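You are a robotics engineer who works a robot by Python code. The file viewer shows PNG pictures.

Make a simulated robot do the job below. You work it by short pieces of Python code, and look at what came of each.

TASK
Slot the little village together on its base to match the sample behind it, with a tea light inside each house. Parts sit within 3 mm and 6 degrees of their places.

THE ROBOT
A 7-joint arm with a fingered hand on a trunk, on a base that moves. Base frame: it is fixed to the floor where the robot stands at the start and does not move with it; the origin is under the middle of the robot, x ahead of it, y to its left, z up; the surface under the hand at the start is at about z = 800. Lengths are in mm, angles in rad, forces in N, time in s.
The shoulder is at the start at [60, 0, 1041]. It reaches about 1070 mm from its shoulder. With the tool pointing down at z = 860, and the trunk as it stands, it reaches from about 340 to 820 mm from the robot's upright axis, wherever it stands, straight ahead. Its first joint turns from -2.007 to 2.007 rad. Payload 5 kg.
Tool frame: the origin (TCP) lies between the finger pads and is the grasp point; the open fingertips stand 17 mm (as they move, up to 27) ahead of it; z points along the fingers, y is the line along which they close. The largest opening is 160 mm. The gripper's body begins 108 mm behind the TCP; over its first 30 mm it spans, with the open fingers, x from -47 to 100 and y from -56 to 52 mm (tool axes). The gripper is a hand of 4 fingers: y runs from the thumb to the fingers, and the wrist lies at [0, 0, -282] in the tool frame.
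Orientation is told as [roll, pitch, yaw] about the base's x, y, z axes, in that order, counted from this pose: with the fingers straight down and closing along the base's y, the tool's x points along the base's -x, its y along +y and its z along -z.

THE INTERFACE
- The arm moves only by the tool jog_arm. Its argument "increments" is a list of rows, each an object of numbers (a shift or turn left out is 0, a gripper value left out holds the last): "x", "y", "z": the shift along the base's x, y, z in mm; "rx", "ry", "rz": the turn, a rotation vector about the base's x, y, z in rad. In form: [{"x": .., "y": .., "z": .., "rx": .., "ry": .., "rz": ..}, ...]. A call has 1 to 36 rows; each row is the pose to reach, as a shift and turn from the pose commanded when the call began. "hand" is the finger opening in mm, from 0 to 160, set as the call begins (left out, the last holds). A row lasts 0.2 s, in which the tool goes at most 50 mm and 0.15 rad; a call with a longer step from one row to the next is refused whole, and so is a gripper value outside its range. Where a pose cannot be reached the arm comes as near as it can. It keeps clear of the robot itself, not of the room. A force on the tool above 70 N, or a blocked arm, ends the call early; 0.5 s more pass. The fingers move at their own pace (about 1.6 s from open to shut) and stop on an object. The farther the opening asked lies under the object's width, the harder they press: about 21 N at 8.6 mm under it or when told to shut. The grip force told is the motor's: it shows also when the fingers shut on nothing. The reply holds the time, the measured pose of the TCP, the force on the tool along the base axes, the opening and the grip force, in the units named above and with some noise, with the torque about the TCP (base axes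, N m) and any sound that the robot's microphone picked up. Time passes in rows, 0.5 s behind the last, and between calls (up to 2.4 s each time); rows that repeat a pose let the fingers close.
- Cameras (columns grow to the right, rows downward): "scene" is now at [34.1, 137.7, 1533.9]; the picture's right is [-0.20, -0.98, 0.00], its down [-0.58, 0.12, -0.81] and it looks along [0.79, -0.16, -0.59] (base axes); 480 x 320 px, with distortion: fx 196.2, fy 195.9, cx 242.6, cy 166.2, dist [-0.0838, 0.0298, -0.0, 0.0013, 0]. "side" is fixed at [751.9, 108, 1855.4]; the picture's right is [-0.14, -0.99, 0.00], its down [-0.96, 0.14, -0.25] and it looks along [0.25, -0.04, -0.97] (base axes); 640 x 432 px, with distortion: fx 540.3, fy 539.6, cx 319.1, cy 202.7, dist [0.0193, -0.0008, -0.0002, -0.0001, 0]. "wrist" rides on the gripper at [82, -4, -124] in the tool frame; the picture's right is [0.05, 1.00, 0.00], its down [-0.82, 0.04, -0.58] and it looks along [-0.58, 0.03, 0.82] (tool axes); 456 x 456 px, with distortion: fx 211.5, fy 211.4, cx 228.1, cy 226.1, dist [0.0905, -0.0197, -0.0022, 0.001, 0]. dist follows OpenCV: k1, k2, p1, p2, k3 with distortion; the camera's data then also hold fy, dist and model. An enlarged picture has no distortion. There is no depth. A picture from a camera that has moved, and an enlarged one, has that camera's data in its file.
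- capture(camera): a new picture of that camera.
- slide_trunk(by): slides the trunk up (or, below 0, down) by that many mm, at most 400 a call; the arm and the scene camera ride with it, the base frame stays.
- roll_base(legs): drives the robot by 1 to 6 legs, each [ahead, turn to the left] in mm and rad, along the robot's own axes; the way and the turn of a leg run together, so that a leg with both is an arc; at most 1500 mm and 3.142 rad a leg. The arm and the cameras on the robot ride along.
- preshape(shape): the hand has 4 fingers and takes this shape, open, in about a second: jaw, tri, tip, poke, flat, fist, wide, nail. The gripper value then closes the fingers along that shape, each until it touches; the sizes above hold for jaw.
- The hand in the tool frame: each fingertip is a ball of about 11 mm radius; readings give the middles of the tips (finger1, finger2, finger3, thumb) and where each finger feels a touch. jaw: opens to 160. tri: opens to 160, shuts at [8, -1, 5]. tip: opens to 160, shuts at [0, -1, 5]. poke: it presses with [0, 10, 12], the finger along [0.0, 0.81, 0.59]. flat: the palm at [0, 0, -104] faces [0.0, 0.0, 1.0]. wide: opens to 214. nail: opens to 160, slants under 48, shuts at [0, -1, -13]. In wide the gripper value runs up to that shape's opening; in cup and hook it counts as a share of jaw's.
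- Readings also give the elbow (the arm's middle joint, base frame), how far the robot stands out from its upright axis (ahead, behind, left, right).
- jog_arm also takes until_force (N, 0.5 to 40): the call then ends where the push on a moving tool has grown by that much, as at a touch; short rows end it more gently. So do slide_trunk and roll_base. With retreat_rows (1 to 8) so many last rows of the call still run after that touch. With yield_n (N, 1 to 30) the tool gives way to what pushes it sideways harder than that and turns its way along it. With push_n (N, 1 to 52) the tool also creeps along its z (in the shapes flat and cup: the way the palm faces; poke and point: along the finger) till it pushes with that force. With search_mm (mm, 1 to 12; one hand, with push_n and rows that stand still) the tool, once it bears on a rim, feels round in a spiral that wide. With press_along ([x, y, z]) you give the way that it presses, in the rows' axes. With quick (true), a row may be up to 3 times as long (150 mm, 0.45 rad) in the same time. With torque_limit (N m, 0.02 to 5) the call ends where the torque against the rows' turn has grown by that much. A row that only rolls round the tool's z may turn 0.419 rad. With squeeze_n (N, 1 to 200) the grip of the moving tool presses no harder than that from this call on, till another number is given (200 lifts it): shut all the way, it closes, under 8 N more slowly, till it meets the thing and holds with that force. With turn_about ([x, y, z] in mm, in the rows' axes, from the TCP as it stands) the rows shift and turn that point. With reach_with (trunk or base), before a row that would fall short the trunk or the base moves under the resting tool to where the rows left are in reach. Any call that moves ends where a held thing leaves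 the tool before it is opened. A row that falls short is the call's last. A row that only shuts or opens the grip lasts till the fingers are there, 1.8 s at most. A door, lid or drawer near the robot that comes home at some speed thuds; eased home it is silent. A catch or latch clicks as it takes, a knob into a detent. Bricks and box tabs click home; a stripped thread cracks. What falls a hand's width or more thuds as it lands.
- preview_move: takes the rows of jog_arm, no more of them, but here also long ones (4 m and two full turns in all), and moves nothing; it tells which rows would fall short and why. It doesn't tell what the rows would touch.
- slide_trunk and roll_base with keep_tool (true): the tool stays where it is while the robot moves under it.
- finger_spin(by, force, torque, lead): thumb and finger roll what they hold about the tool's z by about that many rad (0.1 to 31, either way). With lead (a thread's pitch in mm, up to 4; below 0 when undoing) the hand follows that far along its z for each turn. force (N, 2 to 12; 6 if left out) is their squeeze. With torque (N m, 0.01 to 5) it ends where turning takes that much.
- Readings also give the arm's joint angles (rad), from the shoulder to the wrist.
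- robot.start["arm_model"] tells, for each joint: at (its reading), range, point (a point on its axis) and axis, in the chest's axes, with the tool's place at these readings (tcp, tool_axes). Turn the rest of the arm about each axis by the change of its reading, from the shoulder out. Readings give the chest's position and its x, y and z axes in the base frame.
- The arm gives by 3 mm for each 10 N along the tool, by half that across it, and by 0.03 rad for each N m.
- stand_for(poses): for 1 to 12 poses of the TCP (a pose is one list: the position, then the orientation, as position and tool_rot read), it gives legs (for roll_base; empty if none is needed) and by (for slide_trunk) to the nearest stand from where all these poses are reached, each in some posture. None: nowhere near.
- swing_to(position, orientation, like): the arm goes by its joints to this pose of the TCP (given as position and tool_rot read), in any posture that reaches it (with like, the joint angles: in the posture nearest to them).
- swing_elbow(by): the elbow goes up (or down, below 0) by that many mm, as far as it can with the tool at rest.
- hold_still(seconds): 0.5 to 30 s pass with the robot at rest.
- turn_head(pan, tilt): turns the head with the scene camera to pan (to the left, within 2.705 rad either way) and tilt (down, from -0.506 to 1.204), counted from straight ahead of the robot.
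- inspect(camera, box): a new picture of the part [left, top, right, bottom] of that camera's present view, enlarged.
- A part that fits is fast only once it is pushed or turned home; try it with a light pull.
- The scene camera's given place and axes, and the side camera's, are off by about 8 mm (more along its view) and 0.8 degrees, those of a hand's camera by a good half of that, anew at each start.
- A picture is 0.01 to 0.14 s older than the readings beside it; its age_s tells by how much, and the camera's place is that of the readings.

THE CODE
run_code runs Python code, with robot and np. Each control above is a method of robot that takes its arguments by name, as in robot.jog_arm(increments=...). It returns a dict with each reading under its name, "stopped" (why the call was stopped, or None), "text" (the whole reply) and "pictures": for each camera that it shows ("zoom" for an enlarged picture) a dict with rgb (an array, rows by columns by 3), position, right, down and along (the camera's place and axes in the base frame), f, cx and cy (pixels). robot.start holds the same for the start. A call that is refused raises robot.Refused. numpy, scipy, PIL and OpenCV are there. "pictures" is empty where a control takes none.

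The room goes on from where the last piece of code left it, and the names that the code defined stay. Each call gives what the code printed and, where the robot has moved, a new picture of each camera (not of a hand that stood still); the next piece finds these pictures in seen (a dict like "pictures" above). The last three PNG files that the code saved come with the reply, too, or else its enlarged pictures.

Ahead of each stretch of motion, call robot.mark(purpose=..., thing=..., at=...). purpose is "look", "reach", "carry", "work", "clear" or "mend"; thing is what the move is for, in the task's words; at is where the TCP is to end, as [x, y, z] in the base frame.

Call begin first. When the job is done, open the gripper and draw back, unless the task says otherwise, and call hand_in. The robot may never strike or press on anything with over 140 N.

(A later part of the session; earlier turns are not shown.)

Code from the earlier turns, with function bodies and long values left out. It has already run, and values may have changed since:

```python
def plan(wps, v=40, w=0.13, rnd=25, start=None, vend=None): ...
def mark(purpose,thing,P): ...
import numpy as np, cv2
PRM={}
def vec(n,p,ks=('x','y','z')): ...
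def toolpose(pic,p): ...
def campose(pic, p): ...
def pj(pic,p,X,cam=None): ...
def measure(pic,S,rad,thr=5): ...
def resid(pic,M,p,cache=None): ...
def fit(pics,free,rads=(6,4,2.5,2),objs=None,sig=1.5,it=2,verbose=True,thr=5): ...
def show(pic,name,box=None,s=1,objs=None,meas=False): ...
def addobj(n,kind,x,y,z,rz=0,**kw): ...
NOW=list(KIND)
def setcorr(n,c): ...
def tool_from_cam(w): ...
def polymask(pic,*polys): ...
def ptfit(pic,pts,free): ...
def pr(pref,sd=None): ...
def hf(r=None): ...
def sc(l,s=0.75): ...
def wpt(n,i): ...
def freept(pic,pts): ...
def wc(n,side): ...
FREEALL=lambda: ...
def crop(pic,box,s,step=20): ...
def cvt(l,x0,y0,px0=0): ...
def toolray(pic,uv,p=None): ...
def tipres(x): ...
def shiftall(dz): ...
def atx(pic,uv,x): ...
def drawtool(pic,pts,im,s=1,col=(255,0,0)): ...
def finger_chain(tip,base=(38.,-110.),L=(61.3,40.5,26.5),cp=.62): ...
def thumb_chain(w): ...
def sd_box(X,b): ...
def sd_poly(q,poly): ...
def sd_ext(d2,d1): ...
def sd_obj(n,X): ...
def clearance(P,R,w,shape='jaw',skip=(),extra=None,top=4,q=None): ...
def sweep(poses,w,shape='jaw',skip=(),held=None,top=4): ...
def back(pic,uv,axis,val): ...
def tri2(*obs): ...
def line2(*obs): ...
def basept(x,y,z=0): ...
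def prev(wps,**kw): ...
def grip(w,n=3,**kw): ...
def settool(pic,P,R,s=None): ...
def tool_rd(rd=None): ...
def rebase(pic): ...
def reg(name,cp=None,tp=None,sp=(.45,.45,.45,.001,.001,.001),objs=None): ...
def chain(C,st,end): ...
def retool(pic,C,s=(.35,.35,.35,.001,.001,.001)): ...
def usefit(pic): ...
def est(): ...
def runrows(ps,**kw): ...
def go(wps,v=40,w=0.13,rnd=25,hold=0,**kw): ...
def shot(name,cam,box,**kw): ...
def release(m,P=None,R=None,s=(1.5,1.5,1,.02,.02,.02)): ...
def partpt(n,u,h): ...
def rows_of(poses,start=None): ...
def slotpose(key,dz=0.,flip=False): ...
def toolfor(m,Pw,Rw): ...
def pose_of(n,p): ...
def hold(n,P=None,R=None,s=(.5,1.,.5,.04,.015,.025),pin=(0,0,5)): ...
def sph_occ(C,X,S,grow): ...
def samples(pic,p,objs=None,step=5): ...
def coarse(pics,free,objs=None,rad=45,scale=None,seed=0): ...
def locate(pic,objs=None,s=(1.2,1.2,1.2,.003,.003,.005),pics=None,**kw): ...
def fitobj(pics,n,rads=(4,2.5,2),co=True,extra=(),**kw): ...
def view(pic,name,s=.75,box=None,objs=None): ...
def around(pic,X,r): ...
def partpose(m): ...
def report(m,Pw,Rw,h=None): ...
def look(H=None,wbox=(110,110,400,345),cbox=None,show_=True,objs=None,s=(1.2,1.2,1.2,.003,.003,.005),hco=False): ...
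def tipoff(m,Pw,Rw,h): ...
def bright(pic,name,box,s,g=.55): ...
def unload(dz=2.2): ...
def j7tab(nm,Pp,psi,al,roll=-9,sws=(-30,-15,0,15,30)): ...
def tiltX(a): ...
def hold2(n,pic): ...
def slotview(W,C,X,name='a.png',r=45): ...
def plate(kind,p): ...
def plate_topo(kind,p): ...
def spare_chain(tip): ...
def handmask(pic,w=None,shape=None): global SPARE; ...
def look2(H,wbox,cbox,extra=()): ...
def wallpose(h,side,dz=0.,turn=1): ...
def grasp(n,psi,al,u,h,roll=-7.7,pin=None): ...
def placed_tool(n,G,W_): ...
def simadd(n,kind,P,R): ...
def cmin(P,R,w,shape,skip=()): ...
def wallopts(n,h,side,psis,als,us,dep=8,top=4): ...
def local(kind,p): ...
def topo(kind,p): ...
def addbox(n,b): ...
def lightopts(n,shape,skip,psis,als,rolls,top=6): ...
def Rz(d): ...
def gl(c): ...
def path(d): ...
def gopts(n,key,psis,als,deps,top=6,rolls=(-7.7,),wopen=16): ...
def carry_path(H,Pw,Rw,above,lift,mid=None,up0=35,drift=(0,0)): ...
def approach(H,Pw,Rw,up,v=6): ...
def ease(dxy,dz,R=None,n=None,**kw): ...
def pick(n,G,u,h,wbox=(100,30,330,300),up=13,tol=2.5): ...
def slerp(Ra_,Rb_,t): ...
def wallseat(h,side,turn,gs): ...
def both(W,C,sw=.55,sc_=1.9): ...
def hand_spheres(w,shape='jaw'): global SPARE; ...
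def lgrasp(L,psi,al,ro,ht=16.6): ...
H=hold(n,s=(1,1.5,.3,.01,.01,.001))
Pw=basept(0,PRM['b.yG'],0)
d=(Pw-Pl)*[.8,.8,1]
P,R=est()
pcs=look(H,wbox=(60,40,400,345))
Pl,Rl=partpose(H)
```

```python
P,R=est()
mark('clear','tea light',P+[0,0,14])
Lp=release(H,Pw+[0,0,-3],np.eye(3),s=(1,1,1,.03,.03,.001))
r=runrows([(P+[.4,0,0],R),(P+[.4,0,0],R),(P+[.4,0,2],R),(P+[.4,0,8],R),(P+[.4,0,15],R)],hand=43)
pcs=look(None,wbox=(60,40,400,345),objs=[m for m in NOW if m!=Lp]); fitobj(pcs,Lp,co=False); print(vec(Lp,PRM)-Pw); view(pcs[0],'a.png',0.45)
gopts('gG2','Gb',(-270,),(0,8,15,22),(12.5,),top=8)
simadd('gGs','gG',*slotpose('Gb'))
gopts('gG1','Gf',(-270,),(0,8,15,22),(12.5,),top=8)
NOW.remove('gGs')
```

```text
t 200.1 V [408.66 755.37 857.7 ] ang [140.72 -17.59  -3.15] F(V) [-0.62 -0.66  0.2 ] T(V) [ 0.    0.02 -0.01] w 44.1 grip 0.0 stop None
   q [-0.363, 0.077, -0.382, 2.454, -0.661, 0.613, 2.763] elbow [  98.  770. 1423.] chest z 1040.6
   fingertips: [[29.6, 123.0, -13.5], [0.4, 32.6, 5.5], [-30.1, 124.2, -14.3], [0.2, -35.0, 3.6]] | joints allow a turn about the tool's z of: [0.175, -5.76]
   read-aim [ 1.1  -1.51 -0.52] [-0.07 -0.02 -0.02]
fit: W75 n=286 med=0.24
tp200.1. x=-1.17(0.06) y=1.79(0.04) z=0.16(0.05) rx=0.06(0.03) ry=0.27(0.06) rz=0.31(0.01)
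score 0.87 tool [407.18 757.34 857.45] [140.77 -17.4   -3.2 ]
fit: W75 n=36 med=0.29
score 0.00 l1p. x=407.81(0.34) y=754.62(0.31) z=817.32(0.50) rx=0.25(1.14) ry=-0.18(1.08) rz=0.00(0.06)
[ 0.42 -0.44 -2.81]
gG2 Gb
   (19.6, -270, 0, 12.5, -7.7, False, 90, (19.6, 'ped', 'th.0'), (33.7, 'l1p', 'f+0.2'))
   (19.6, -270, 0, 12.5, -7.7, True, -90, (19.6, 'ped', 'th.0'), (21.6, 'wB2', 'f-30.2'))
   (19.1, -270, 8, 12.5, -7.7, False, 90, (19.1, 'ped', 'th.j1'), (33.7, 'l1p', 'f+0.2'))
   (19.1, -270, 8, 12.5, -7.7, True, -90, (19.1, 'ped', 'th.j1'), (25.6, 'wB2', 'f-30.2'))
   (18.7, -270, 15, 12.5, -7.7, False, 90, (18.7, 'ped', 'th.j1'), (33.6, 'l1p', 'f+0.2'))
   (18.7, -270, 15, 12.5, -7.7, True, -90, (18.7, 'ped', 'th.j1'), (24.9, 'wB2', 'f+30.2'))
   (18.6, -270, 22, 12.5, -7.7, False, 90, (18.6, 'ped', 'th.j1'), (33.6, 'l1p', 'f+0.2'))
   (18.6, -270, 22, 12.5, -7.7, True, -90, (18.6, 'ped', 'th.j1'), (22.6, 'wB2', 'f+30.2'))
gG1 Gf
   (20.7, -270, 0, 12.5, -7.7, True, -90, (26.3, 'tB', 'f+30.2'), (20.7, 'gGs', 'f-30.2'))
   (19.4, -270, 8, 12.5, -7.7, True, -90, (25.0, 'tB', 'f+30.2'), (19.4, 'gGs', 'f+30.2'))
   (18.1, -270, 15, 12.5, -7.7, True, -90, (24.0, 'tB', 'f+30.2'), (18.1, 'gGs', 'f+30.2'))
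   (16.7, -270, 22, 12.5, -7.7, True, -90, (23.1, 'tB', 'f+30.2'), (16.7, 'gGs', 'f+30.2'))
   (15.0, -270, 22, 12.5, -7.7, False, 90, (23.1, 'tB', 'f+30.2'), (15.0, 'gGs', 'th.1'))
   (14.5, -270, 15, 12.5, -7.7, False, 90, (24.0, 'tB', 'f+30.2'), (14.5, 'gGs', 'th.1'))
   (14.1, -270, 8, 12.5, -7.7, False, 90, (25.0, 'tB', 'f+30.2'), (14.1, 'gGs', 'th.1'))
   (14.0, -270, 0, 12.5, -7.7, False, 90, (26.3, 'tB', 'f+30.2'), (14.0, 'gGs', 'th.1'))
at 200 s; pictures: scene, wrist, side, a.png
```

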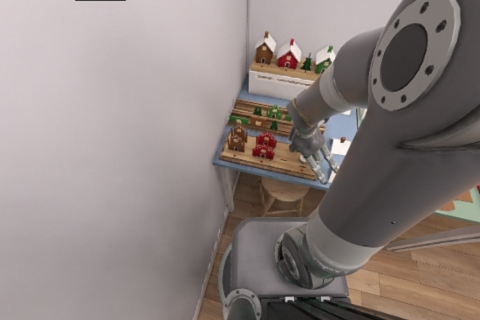

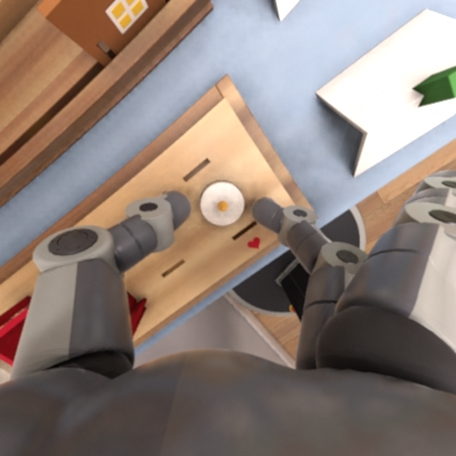

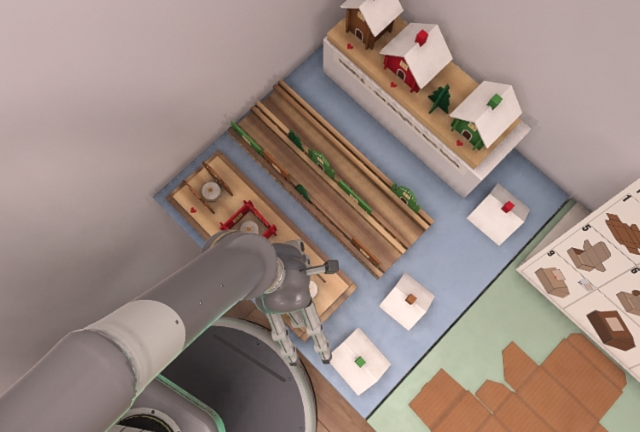

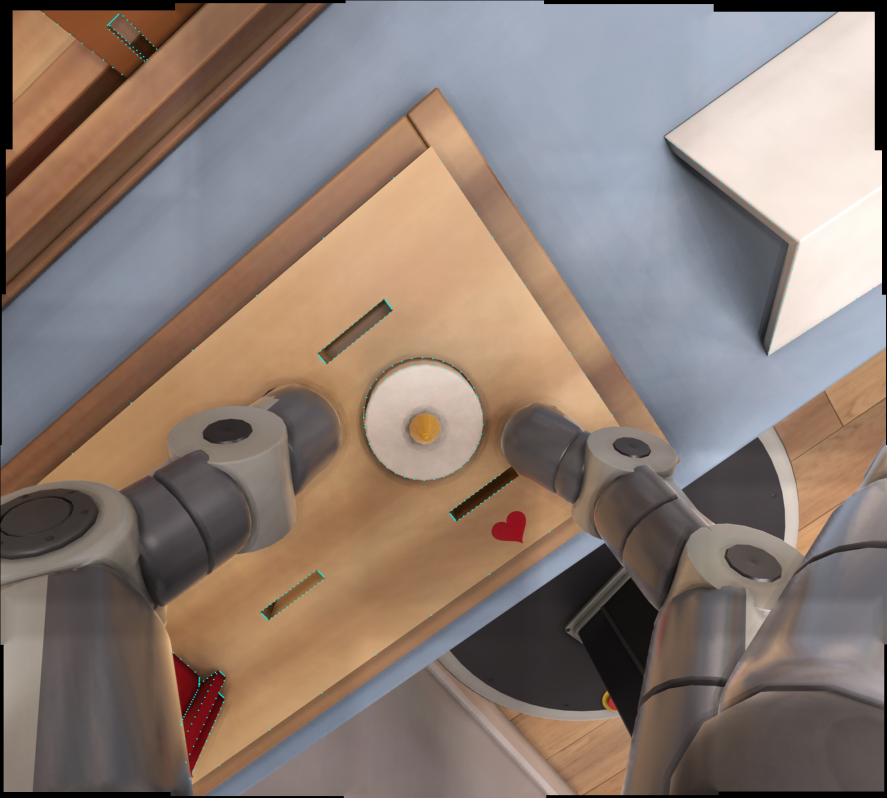

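```python
n='gG2'; hG=PRM['gG.pk']-12.5; G=grasp(n,-270,18,0,hG,-7.0); Pg,Rg=G
T=placed_tool(n,G,slotpose('Gb')); j7tab('place',T[0],-270,18,-7); j7tab('pick',Pg,-270,18,-7)
P,R=est()
wps=[(P+[0,0,40],R),(P+[40,0,80],slerp(R,Rg,.3)),(Pg+[-80,0,68],slerp(R,Rg,.9)),(Pg+[-5,0,52],Rg),(Pg+[-2,0,27],Rg)]
ps=plan(wps,v=5,w=.02,rnd=15,start=(P,R)); c=sweep(ps[3:],19,'tipO',top=6); print(c, sweep(ps[1:4],19,'tipO',top=2),sweep(ps[3:],43,'tipO',top=3)); assert c[0][0]>8
prev(wps,v=40,w=.135,rnd=15)
```

```text
place -270 18 -30: j7 2.95 j6 1.16 elY 565 | -15: j7 2.69 j6 1.14 elY 641 | 0: j7 2.41 j6 1.19 elY 722 | 15: j7 2.14 j6 1.32 elY 802 | 30: j7 1.89 j6 1.50 elY 875
pick -270 18 -30: j7 2.74 j6 1.54 elY 610 | -15: j7 2.59 j6 1.53 elY 657 | 0: j7 2.43 j6 1.56 elY 707 | 15: j7 2.25 j6 1.64 elY 757 | 30: j7 2.08 j6 1.77 elY 803
[(8.9, 'gG2', 'th.2', 75), (13.1, 'l1p', 'f+0.2', 0), (23.5, 'sbase', 'th.j1', 75), (32.0, 'ped', 'th.j1', 75), (36.2, 'base', 'th.2', 0), (38.6, 'sG', 'th.0', 75)] [(6.4, 'l1p', 'f+0.2', 0), (26.2, 'base', 'th.2', 0)] [(16.6, 'sbase', 'th.j1', 75), (19.5, 'gG2', 'th.2', 75), (22.2, 'l1p', 'f+0.2', 0)]
every row is in reach
at 200 s; pictures: scene, wrist, side
```

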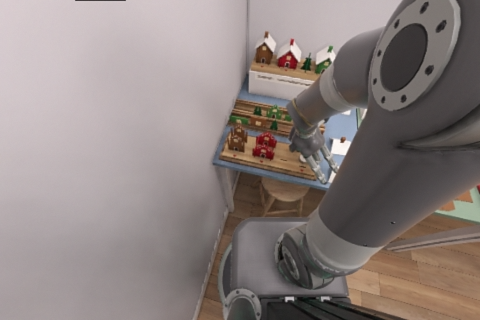

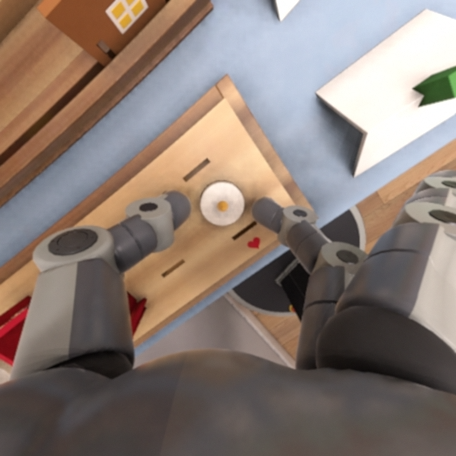

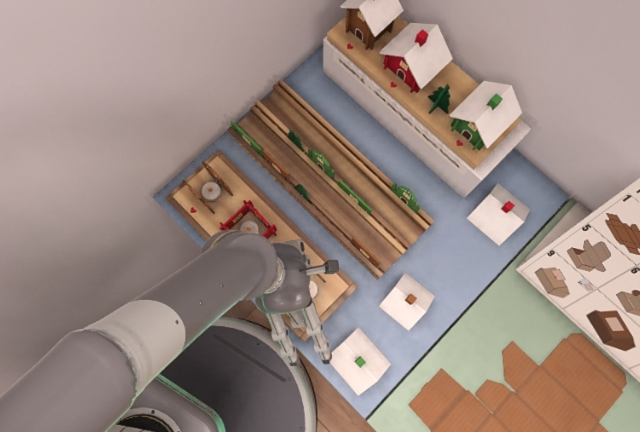

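```python
mark('reach','green gable',Pg)
wps[-1]=(Pg+[-1.5,0,30],Rg)
r=go(wps,v=40,w=.135,rnd=15,hand=21,squeeze_n=200)
pcs=look(None,wbox=(100,30,330,300),objs=[m for m in NOW if m!=n]); fitobj(pcs,n,co=False); view(pcs[0],'a.png',0.5)
G=grasp(n,-270,18,0,hG,-7.0); Pg,Rg=G; print(est()[0]-Pg)
```

```text
t 203.1 V [662.63 743.03 924.4 ] ang [90.07 17.82 -7.28] F(V) [-0.06 -0.08 -0.5 ] T(V) [0.01 0.   0.02] w 22.2 grip 0.0 stop None
   q [0.138, 0.773, -0.412, 1.213, 0.026, 1.731, 2.22] elbow [ 332.  761. 1294.] chest z 1039.9
   fingertips: [[30.2, 124.4, -15.5], [-0.1, 21.0, 5.8], [-29.6, 124.8, -14.9], [-0.3, -23.7, 3.6]] | joints allow a turn about the tool's z of: [1.745, -5.76]
   read-aim [-0.34 -1.44  0.48] [-0.26  0.26  0.07]
fit: W76 n=553 med=0.24
tp203.1. x=-0.87(0.12) y=2.08(0.22) z=0.71(0.30) rx=0.04(0.05) ry=0.26(0.06) rz=0.44(0.02)
score 0.82 tool [663.61 744.46 924.07] [90.16 17.8  -7.35]
fit: W76 n=315 med=0.23
score 0.00 gG2. x=663.49(0.05) y=745.80(0.19) z=817.24(0.22) rx=-0.15(0.10) ry=-0.06(0.06) rz=0.09(0.05)
[-1.01 -0.03 30.58]
at 203 s; pictures: scene, wrist, side, a.png
```

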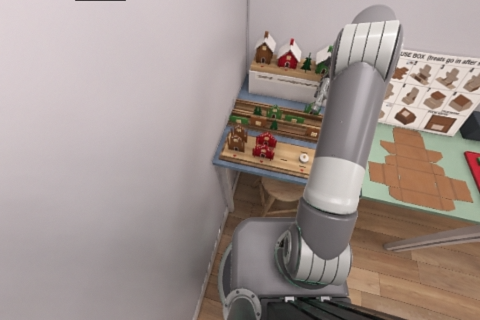

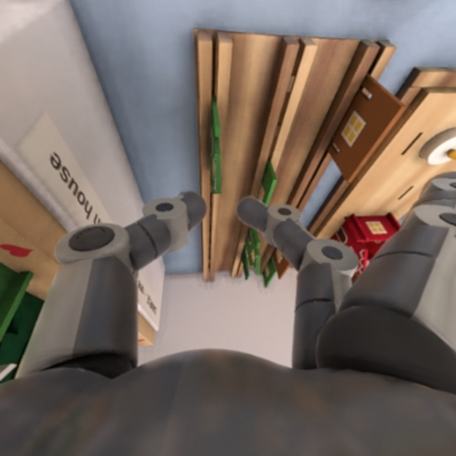

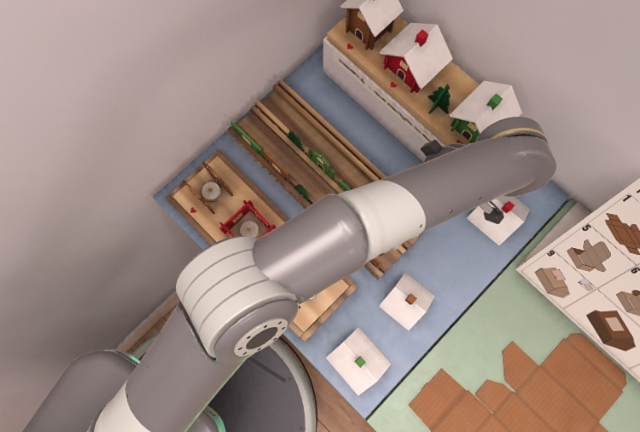

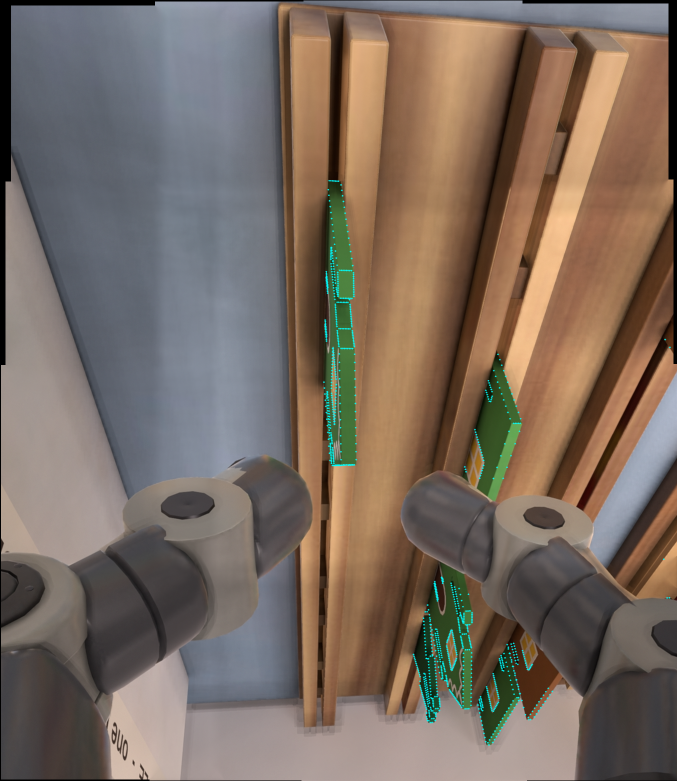

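```python
H=pick(n,G,0,hG,up=16)
Pw,Rw=slotpose('Gb'); Pt,Rt=toolfor(H,Pw,Rw); P,R=est()
wps=[(P+[0,0,35],R),(P+[-5,0,72],R),(P+[-60,0,92],R),(Pt+[50,3,92],Rt),(Pt+[0,0,62],Rt),(Pt+[0,0,26],Rt)]
ps=plan(wps,v=5,w=.02,rnd=15,start=est()); c=sweep(ps[6:],1,'tipU',held=H,top=8); print(c)
```

```text
t 204.4 V [666.06 741.61 893.3 ] ang [89.79 17.88 -6.59] F(V) [0.71 1.46 0.1 ] T(V) [ 0.01 -0.01  0.01] w 22.2 grip 0.0 stop None
   q [0.136, 0.799, -0.412, 1.248, 0.084, 1.649, 2.232] elbow [ 336.  762. 1284.] chest z 1039.9
   fingertips: [[30.2, 124.4, -15.5], [-0.1, 21.0, 5.8], [-29.6, 124.8, -14.9], [-0.3, -23.7, 3.6]] | joints allow a turn about the tool's z of: [1.745, -5.934]
   read-aim [ 1.22 -2.53  0.15] [ 0.02 -0.29 -0.4 ]
fit: W77 n=907 med=0.26
tp204.4. x=0.53(0.02) y=1.11(0.10) z=1.33(0.11) rx=0.04(0.02) ry=-0.00(0.03) rz=0.10(0.01)
score 0.79 tool [666.03 743.52 894.1 ] [89.85 17.86 -6.67]
pinch error [ 1.43 -0.96  0.61]
t 205.7 V [665.39 742.72 893.1 ] ang [89.79 17.82 -6.65] F(V) [-0.28 -0.04  0.3 ] T(V) [ 0.01 -0.01  0.  ] w 0.4 grip 21.5 stop None
   q [0.133, 0.796, -0.414, 1.253, 0.087, 1.644, 2.234] elbow [ 338.  761. 1284.] chest z 1039.9
   mean force: [0.07, 0.32, 0.02] | fingertips: [[30.1, 123.6, -14.0], [1.2, 11.8, 5.7], [-29.6, 124.8, -14.9], [0.2, -11.4, 3.8]] | touch: [-, [-0.2, 2.9, 5.8], -, [-0.3, -0.6, 4.4]] | joints allow a turn about the tool's z of: [1.745, -5.934]
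   read-aim [ 0.72 -1.69 -0.02] [-0.04 -0.07 -0.08]
fit: W78 n=449 med=0.29
tp205.7. x=0.97(0.14) y=1.64(0.27) z=1.34(0.31) rx=0.02(0.05) ry=-0.05(0.06) rz=0.08(0.02)
score 0.84 tool [665.04 745.01 893.69] [89.85 17.84 -6.61]
fit: W78 n=269 med=0.26
score 0.79 gG2h. x=-0.13(0.11) y=1.05(0.03) z=0.25(0.26) rx=0.75(0.05) ry=0.07(0.14) rz=-0.21(0.06)
[0.42 0.52 0.21] [-0.1   0.12 -0.09]
[(9.8, 'rail3', 'extra', 0), (13.1, 'base', 'extra', 63), (13.8, 'l1p', 'extra', 63), (25.8, 'wB2', 'extra', 34), (28.2, 'sbase', 'th.j1', 0), (31.8, 'rackfloor', 'extra', 0), (33.9, 'table', 'extra', 63), (37.0, 'ped', 'th.j1', 0)]
at 206 s; pictures: scene, wrist, side, a.png
```

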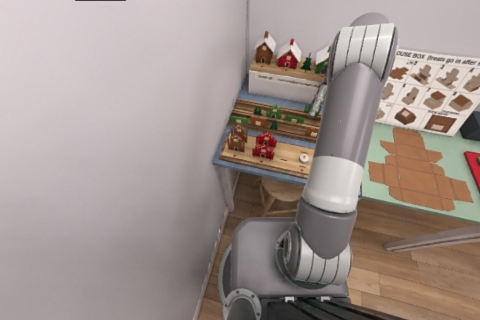

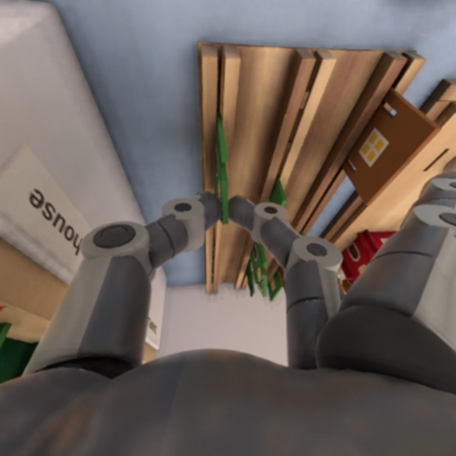

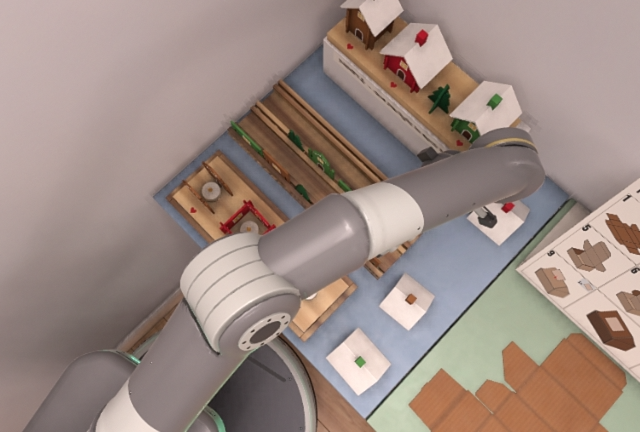

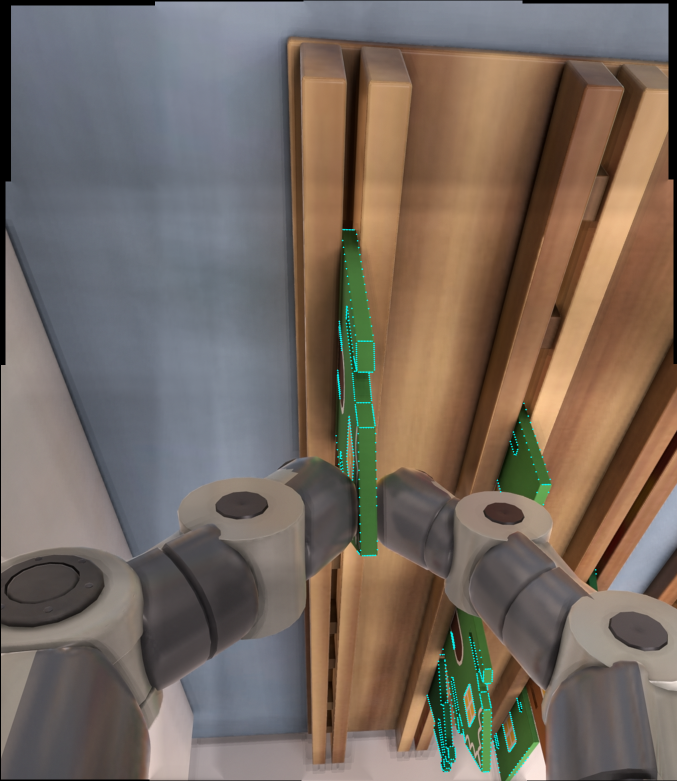

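```python
mark('carry','green gable',Pt)
ps=[(P+[0,0,6],R)]+plan(wps,v=40,w=.13,rnd=15,start=(P+[0,0,6],R))
r=runrows(ps)
CB=(270,128,345,182)
W,C=look2(H,(100,30,330,270),CB); report(H,Pw,Rw); slotview(W,C,Pw)
```

```text
t 208.5 V [443.43 752.75 923.3 ] ang [89.61 18.11 -7.79] F(V) [-0.2  0.4 -0.2] T(V) [0.01 0.01 0.01] w 1.9 grip 20.8 stop None
   q [-0.035, 0.255, -0.51, 2.039, 0.063, 1.339, 2.279] elbow [ 166.  764. 1408.] chest z 1039.9
   fingertips: [[30.4, 94.9, 4.1], [0.3, 10.8, 5.0], [-29.9, 93.9, 3.9], [0.1, -10.1, 3.1]] | touch: [-, [0.2, 2.8, 4.1], -, [-0.3, -0.4, 3.9]] | joints allow a turn about the tool's z of: [2.269, -5.411]
   read-aim [-0.91 -1.2  -0.18] [0.07 0.32 0.05]
fit: W79 n=602 med=0.24
tp208.5. x=-0.13(0.09) y=1.52(0.05) z=0.97(0.07) rx=0.05(0.03) ry=0.23(0.05) rz=0.33(0.02)
score 0.86 tool [443.2  753.88 922.26] [89.84 18.05 -7.79]
fit: C79 n=277 med=0.19
fit: W79 n=314 med=0.26 C79 n=77 med=0.26
score 0.00 gG2h. x=-0.08(0.11) y=0.77(0.03) z=-1.16(0.26) rx=0.06(0.03) ry=-0.23(0.14) rz=0.05(0.05)
fit: W79 n=899 med=0.24 C79 n=353 med=0.20
gG2h. x=-0.07(0.11) y=0.77(0.03) z=-1.19(0.26) rx=0.06(0.03) ry=-0.24(0.13) rz=0.04(0.05)
offset at h=-12.9 (part axes: across, along, up) [-2.16 -0.19 26.97] angles (in-plane, tilt, yaw) [0.29 1.04 0.19]
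at 208 s; pictures: scene, wrist, side, a.png
```

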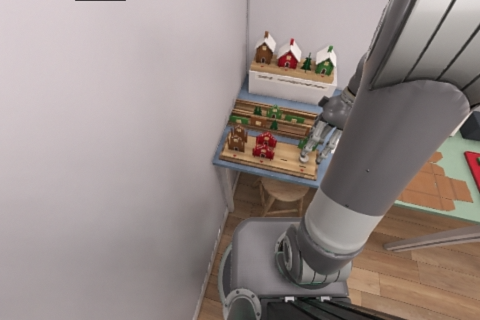

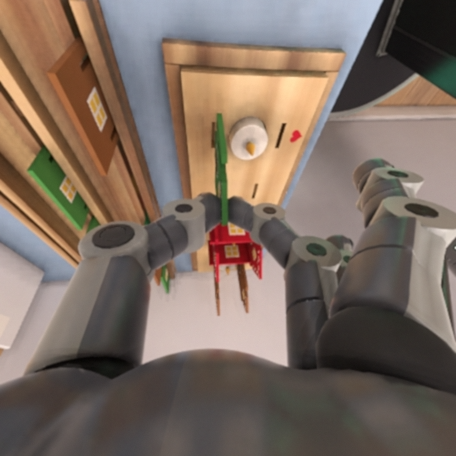

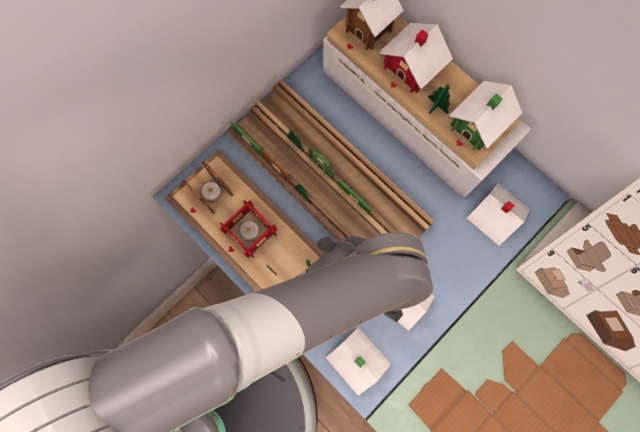

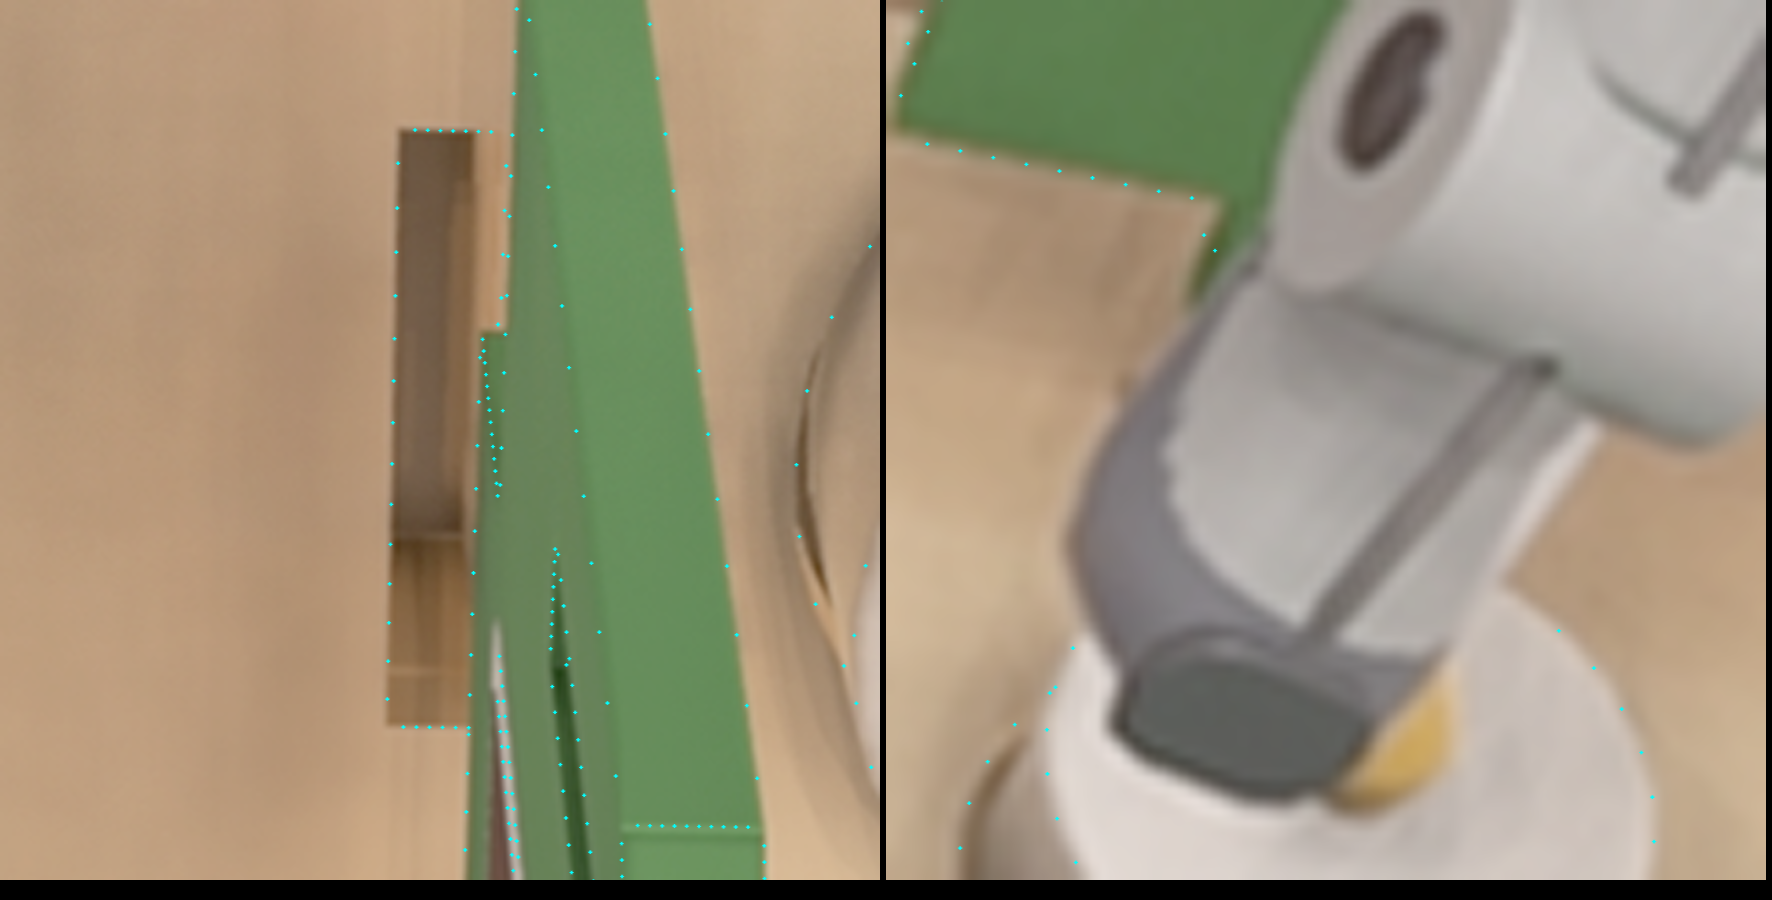

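```python
Pw=Pw+[0,-.2,0]
r=approach(H,Pw+[-.2,0,0],Rw,12.9+2.2)
W,C=look2(H,(100,30,330,270),CB); report(H,Pw,Rw); slotview(W,C,Pw)
```

```text
t 209.7 V [443.57 752.77 911.5 ] ang [90.13 17.76 -6.59] F(V) [0.7 0.1 0. ] T(V) [ 0.02  0.02 -0.01] w 1.9 grip 20.9 stop None
   q [-0.035, 0.262, -0.508, 2.063, 0.098, 1.281, 2.278] elbow [ 168.  766. 1403.] chest z 1039.9
   fingertips: [[30.4, 94.9, 4.1], [0.3, 10.8, 5.0], [-29.9, 93.9, 3.9], [0.1, -10.1, 3.1]] | touch: [-, [0.9, 3.1, 3.7], -, [0.0, -1.1, 3.9]] | joints allow a turn about the tool's z of: [2.269, -5.585]
   read-aim [ 0.31 -1.52  0.22] [ 0.02 -0.09  0.04]
fit: W80 n=550 med=0.26
tp209.7. x=-0.15(0.09) y=1.61(0.05) z=1.36(0.06) rx=0.09(0.03) ry=0.15(0.05) rz=0.53(0.02)
score 0.86 tool [443.53 754.4  910.84] [90.22 17.8  -6.61]
fit: C80 n=266 med=0.19
fit: W80 n=321 med=0.24 C80 n=71 med=0.18
score 0.00 gG2h. x=-0.28(0.09) y=0.79(0.03) z=-1.18(0.24) rx=0.08(0.03) ry=0.01(0.12) rz=0.06(0.05)
fit: W80 n=850 med=0.24 C80 n=337 med=0.19
gG2h. x=-0.27(0.09) y=0.79(0.03) z=-1.19(0.24) rx=0.08(0.03) ry=0.02(0.12) rz=0.06(0.05)
offset at h=-12.9 (part axes: across, along, up) [-0.1  -0.03 15.56] angles (in-plane, tilt, yaw) [-0.2  -0.12  0.21]
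at 210 s; pictures: scene, wrist, side, a.png
```

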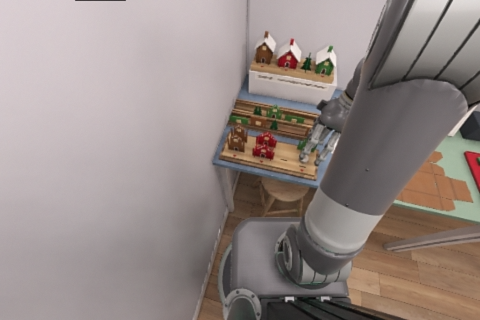

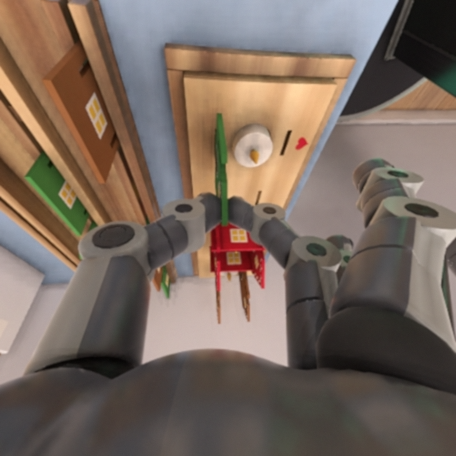

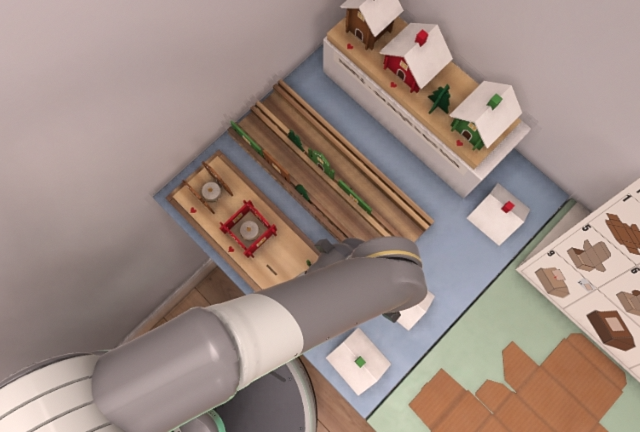

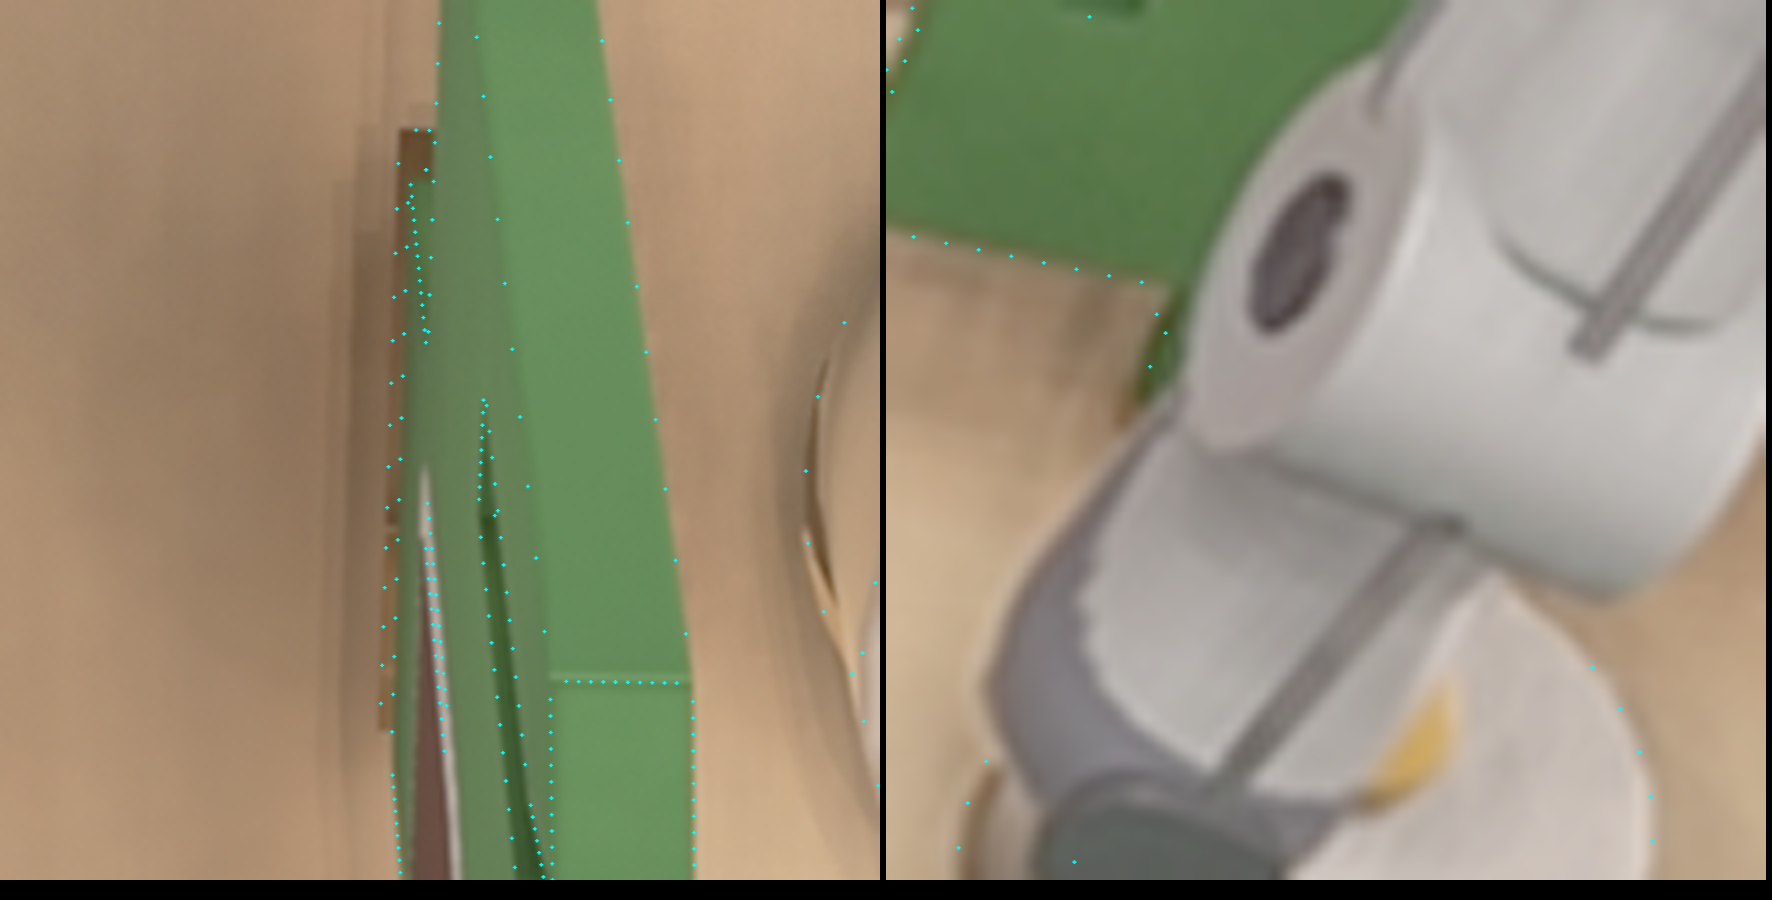

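```python
r=ease([.1,0],4.6)
W,C=look2(H,(100,30,330,270),CB); report(H,Pw,Rw); slotview(W,C,Pw)
```

```text
t 210.8 V [444.51 753.19 905.4 ] ang [90.13 17.82 -6.59] F(V) [-0.26  0.32 -0.2 ] T(V) [-0.01  0.03 -0.05] w 1.9 grip 20.7 stop None
   q [-0.031, 0.271, -0.508, 2.068, 0.11, 1.269, 2.271] elbow [ 173.  765. 1404.] chest z 1039.9
   fingertips: [[30.4, 94.9, 4.1], [0.3, 10.8, 5.0], [-29.9, 93.9, 3.9], [0.1, -10.1, 3.1]] | touch: [-, [-0.2, 2.4, 4.0], -, [0.1, -1.2, 4.1]] | joints allow a turn about the tool's z of: [2.269, -5.585]
   read-aim [ 0.69 -1.97 -1.19] [ 0.02  0.01 -0.2 ]
fit: W81 n=530 med=0.24
tp210.8. x=-0.43(0.09) y=0.96(0.05) z=0.64(0.07) rx=0.10(0.03) ry=0.17(0.05) rz=0.51(0.02)
score 0.85 tool [443.34 753.76 905.52] [90.19 17.82 -6.63]
fit: C81 n=263 med=0.20
fit: W81 n=304 med=0.24 C81 n=66 med=0.23
score 0.00 gG2h. x=-0.23(0.10) y=0.80(0.03) z=-1.30(0.25) rx=0.21(0.04) ry=-0.27(0.12) rz=0.01(0.05)
fit: W81 n=822 med=0.24 C81 n=328 med=0.20
gG2h. x=-0.22(0.10) y=0.80(0.03) z=-1.33(0.25) rx=0.21(0.04) ry=-0.27(0.12) rz=0.01(0.05)
offset at h=-12.9 (part axes: across, along, up) [-0.12 -0.31 10.35] angles (in-plane, tilt, yaw) [ 0.1  -0.23  0.16]
at 211 s; pictures: scene, wrist, side, a.png
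```

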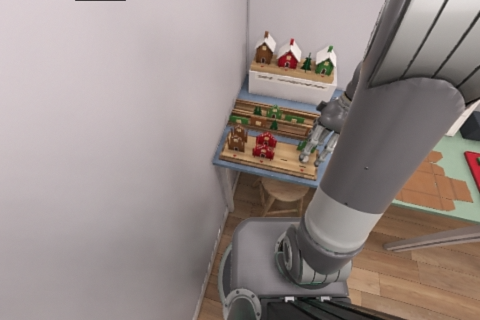

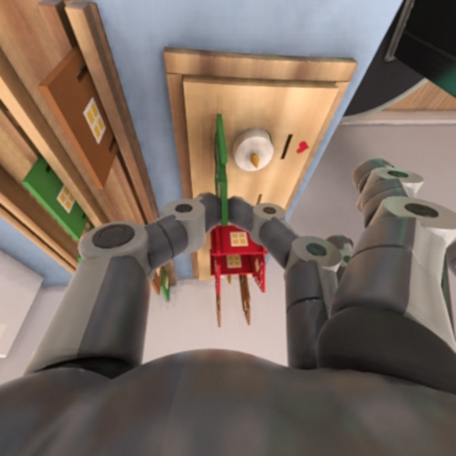

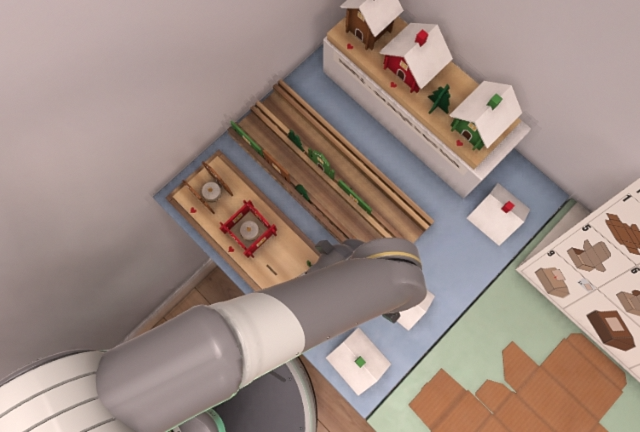

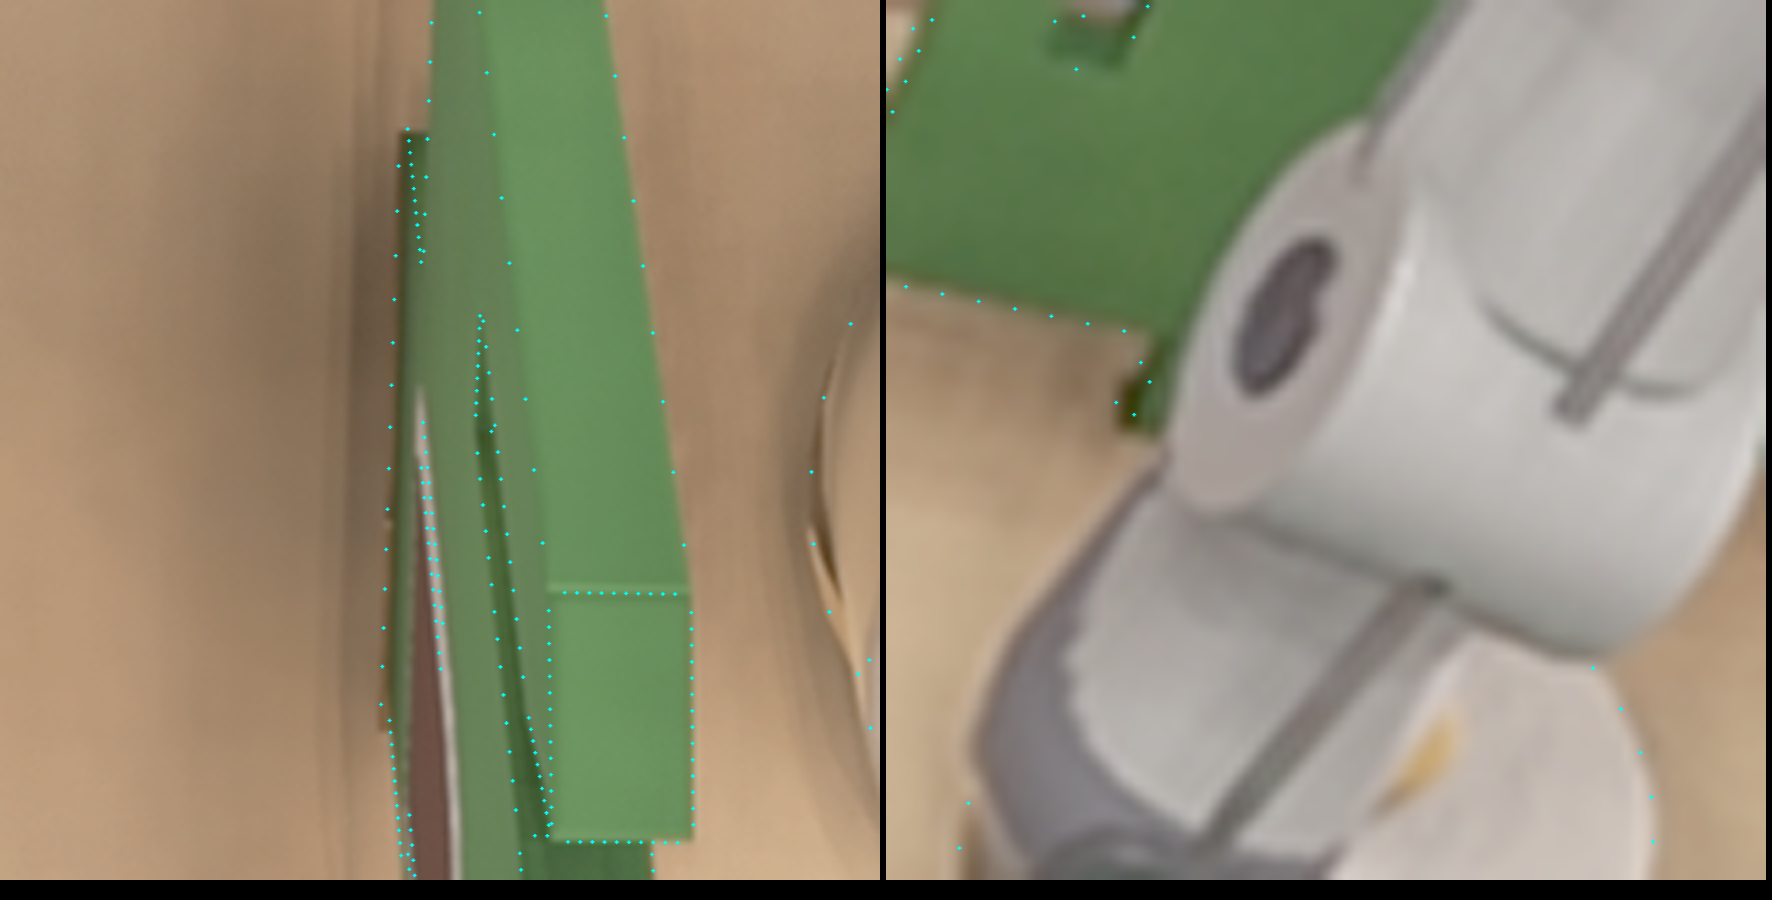

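```python
mark('work','green gable',toolfor(H,Pw,Rw)[0])
P,R=est()
r=runrows([(P+[.15,.25,-d],R) for d in (2,5,8.5,11,12.2)],until_force=8)
W,C=look2(H,(100,30,330,270),CB); report(H,Pw,Rw); slotview(W,C,Pw)
```

```text
t 212.0 V [444.87 753.17 893.7 ] ang [90.13 17.82 -6.59] F(V) [0.24 0.32 5.8 ] T(V) [-0.02  0.01 -0.06] w 2.0 grip 21.2 stop None
   q [-0.028, 0.291, -0.503, 2.073, 0.136, 1.244, 2.26] elbow [ 182.  768. 1402.] chest z 1040.0
   fingertips: [[30.4, 94.9, 4.1], [0.3, 10.8, 5.0], [-29.9, 93.9, 3.9], [0.1, -10.1, 3.1]] | touch: [-, [0.2, 2.9, 3.5], -, [0.3, -1.6, 4.3]] | joints allow a turn about the tool's z of: [2.269, -5.585]
   read-aim [ 1.82 -0.75  1.06] [ 0.05 -0.11 -0.08]
fit: W82 n=428 med=0.27
tp212.0. x=0.60(0.09) y=1.22(0.06) z=2.21(0.07) rx=0.13(0.04) ry=0.16(0.06) rz=0.52(0.03)
score 0.83 tool [444.53 754.26 894.89] [90.21 17.84 -6.62]
fit: C82 n=253 med=0.20
fit: W82 n=297 med=0.22 C82 n=61 med=0.26
score 0.00 gG2h. x=-0.34(0.10) y=0.90(0.03) z=-1.45(0.24) rx=-0.26(0.04) ry=0.12(0.12) rz=0.31(0.05)
fit: W82 n=711 med=0.25 C82 n=314 med=0.21
gG2h. x=-0.34(0.10) y=0.91(0.03) z=-1.46(0.24) rx=-0.26(0.04) ry=0.13(0.12) rz=0.31(0.05)
offset at h=-12.9 (part axes: across, along, up) [ 0.22 -0.34 -0.1 ] angles (in-plane, tilt, yaw) [-0.3   0.28  0.08]
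at 212 s; pictures: scene, wrist, side, a.png
```

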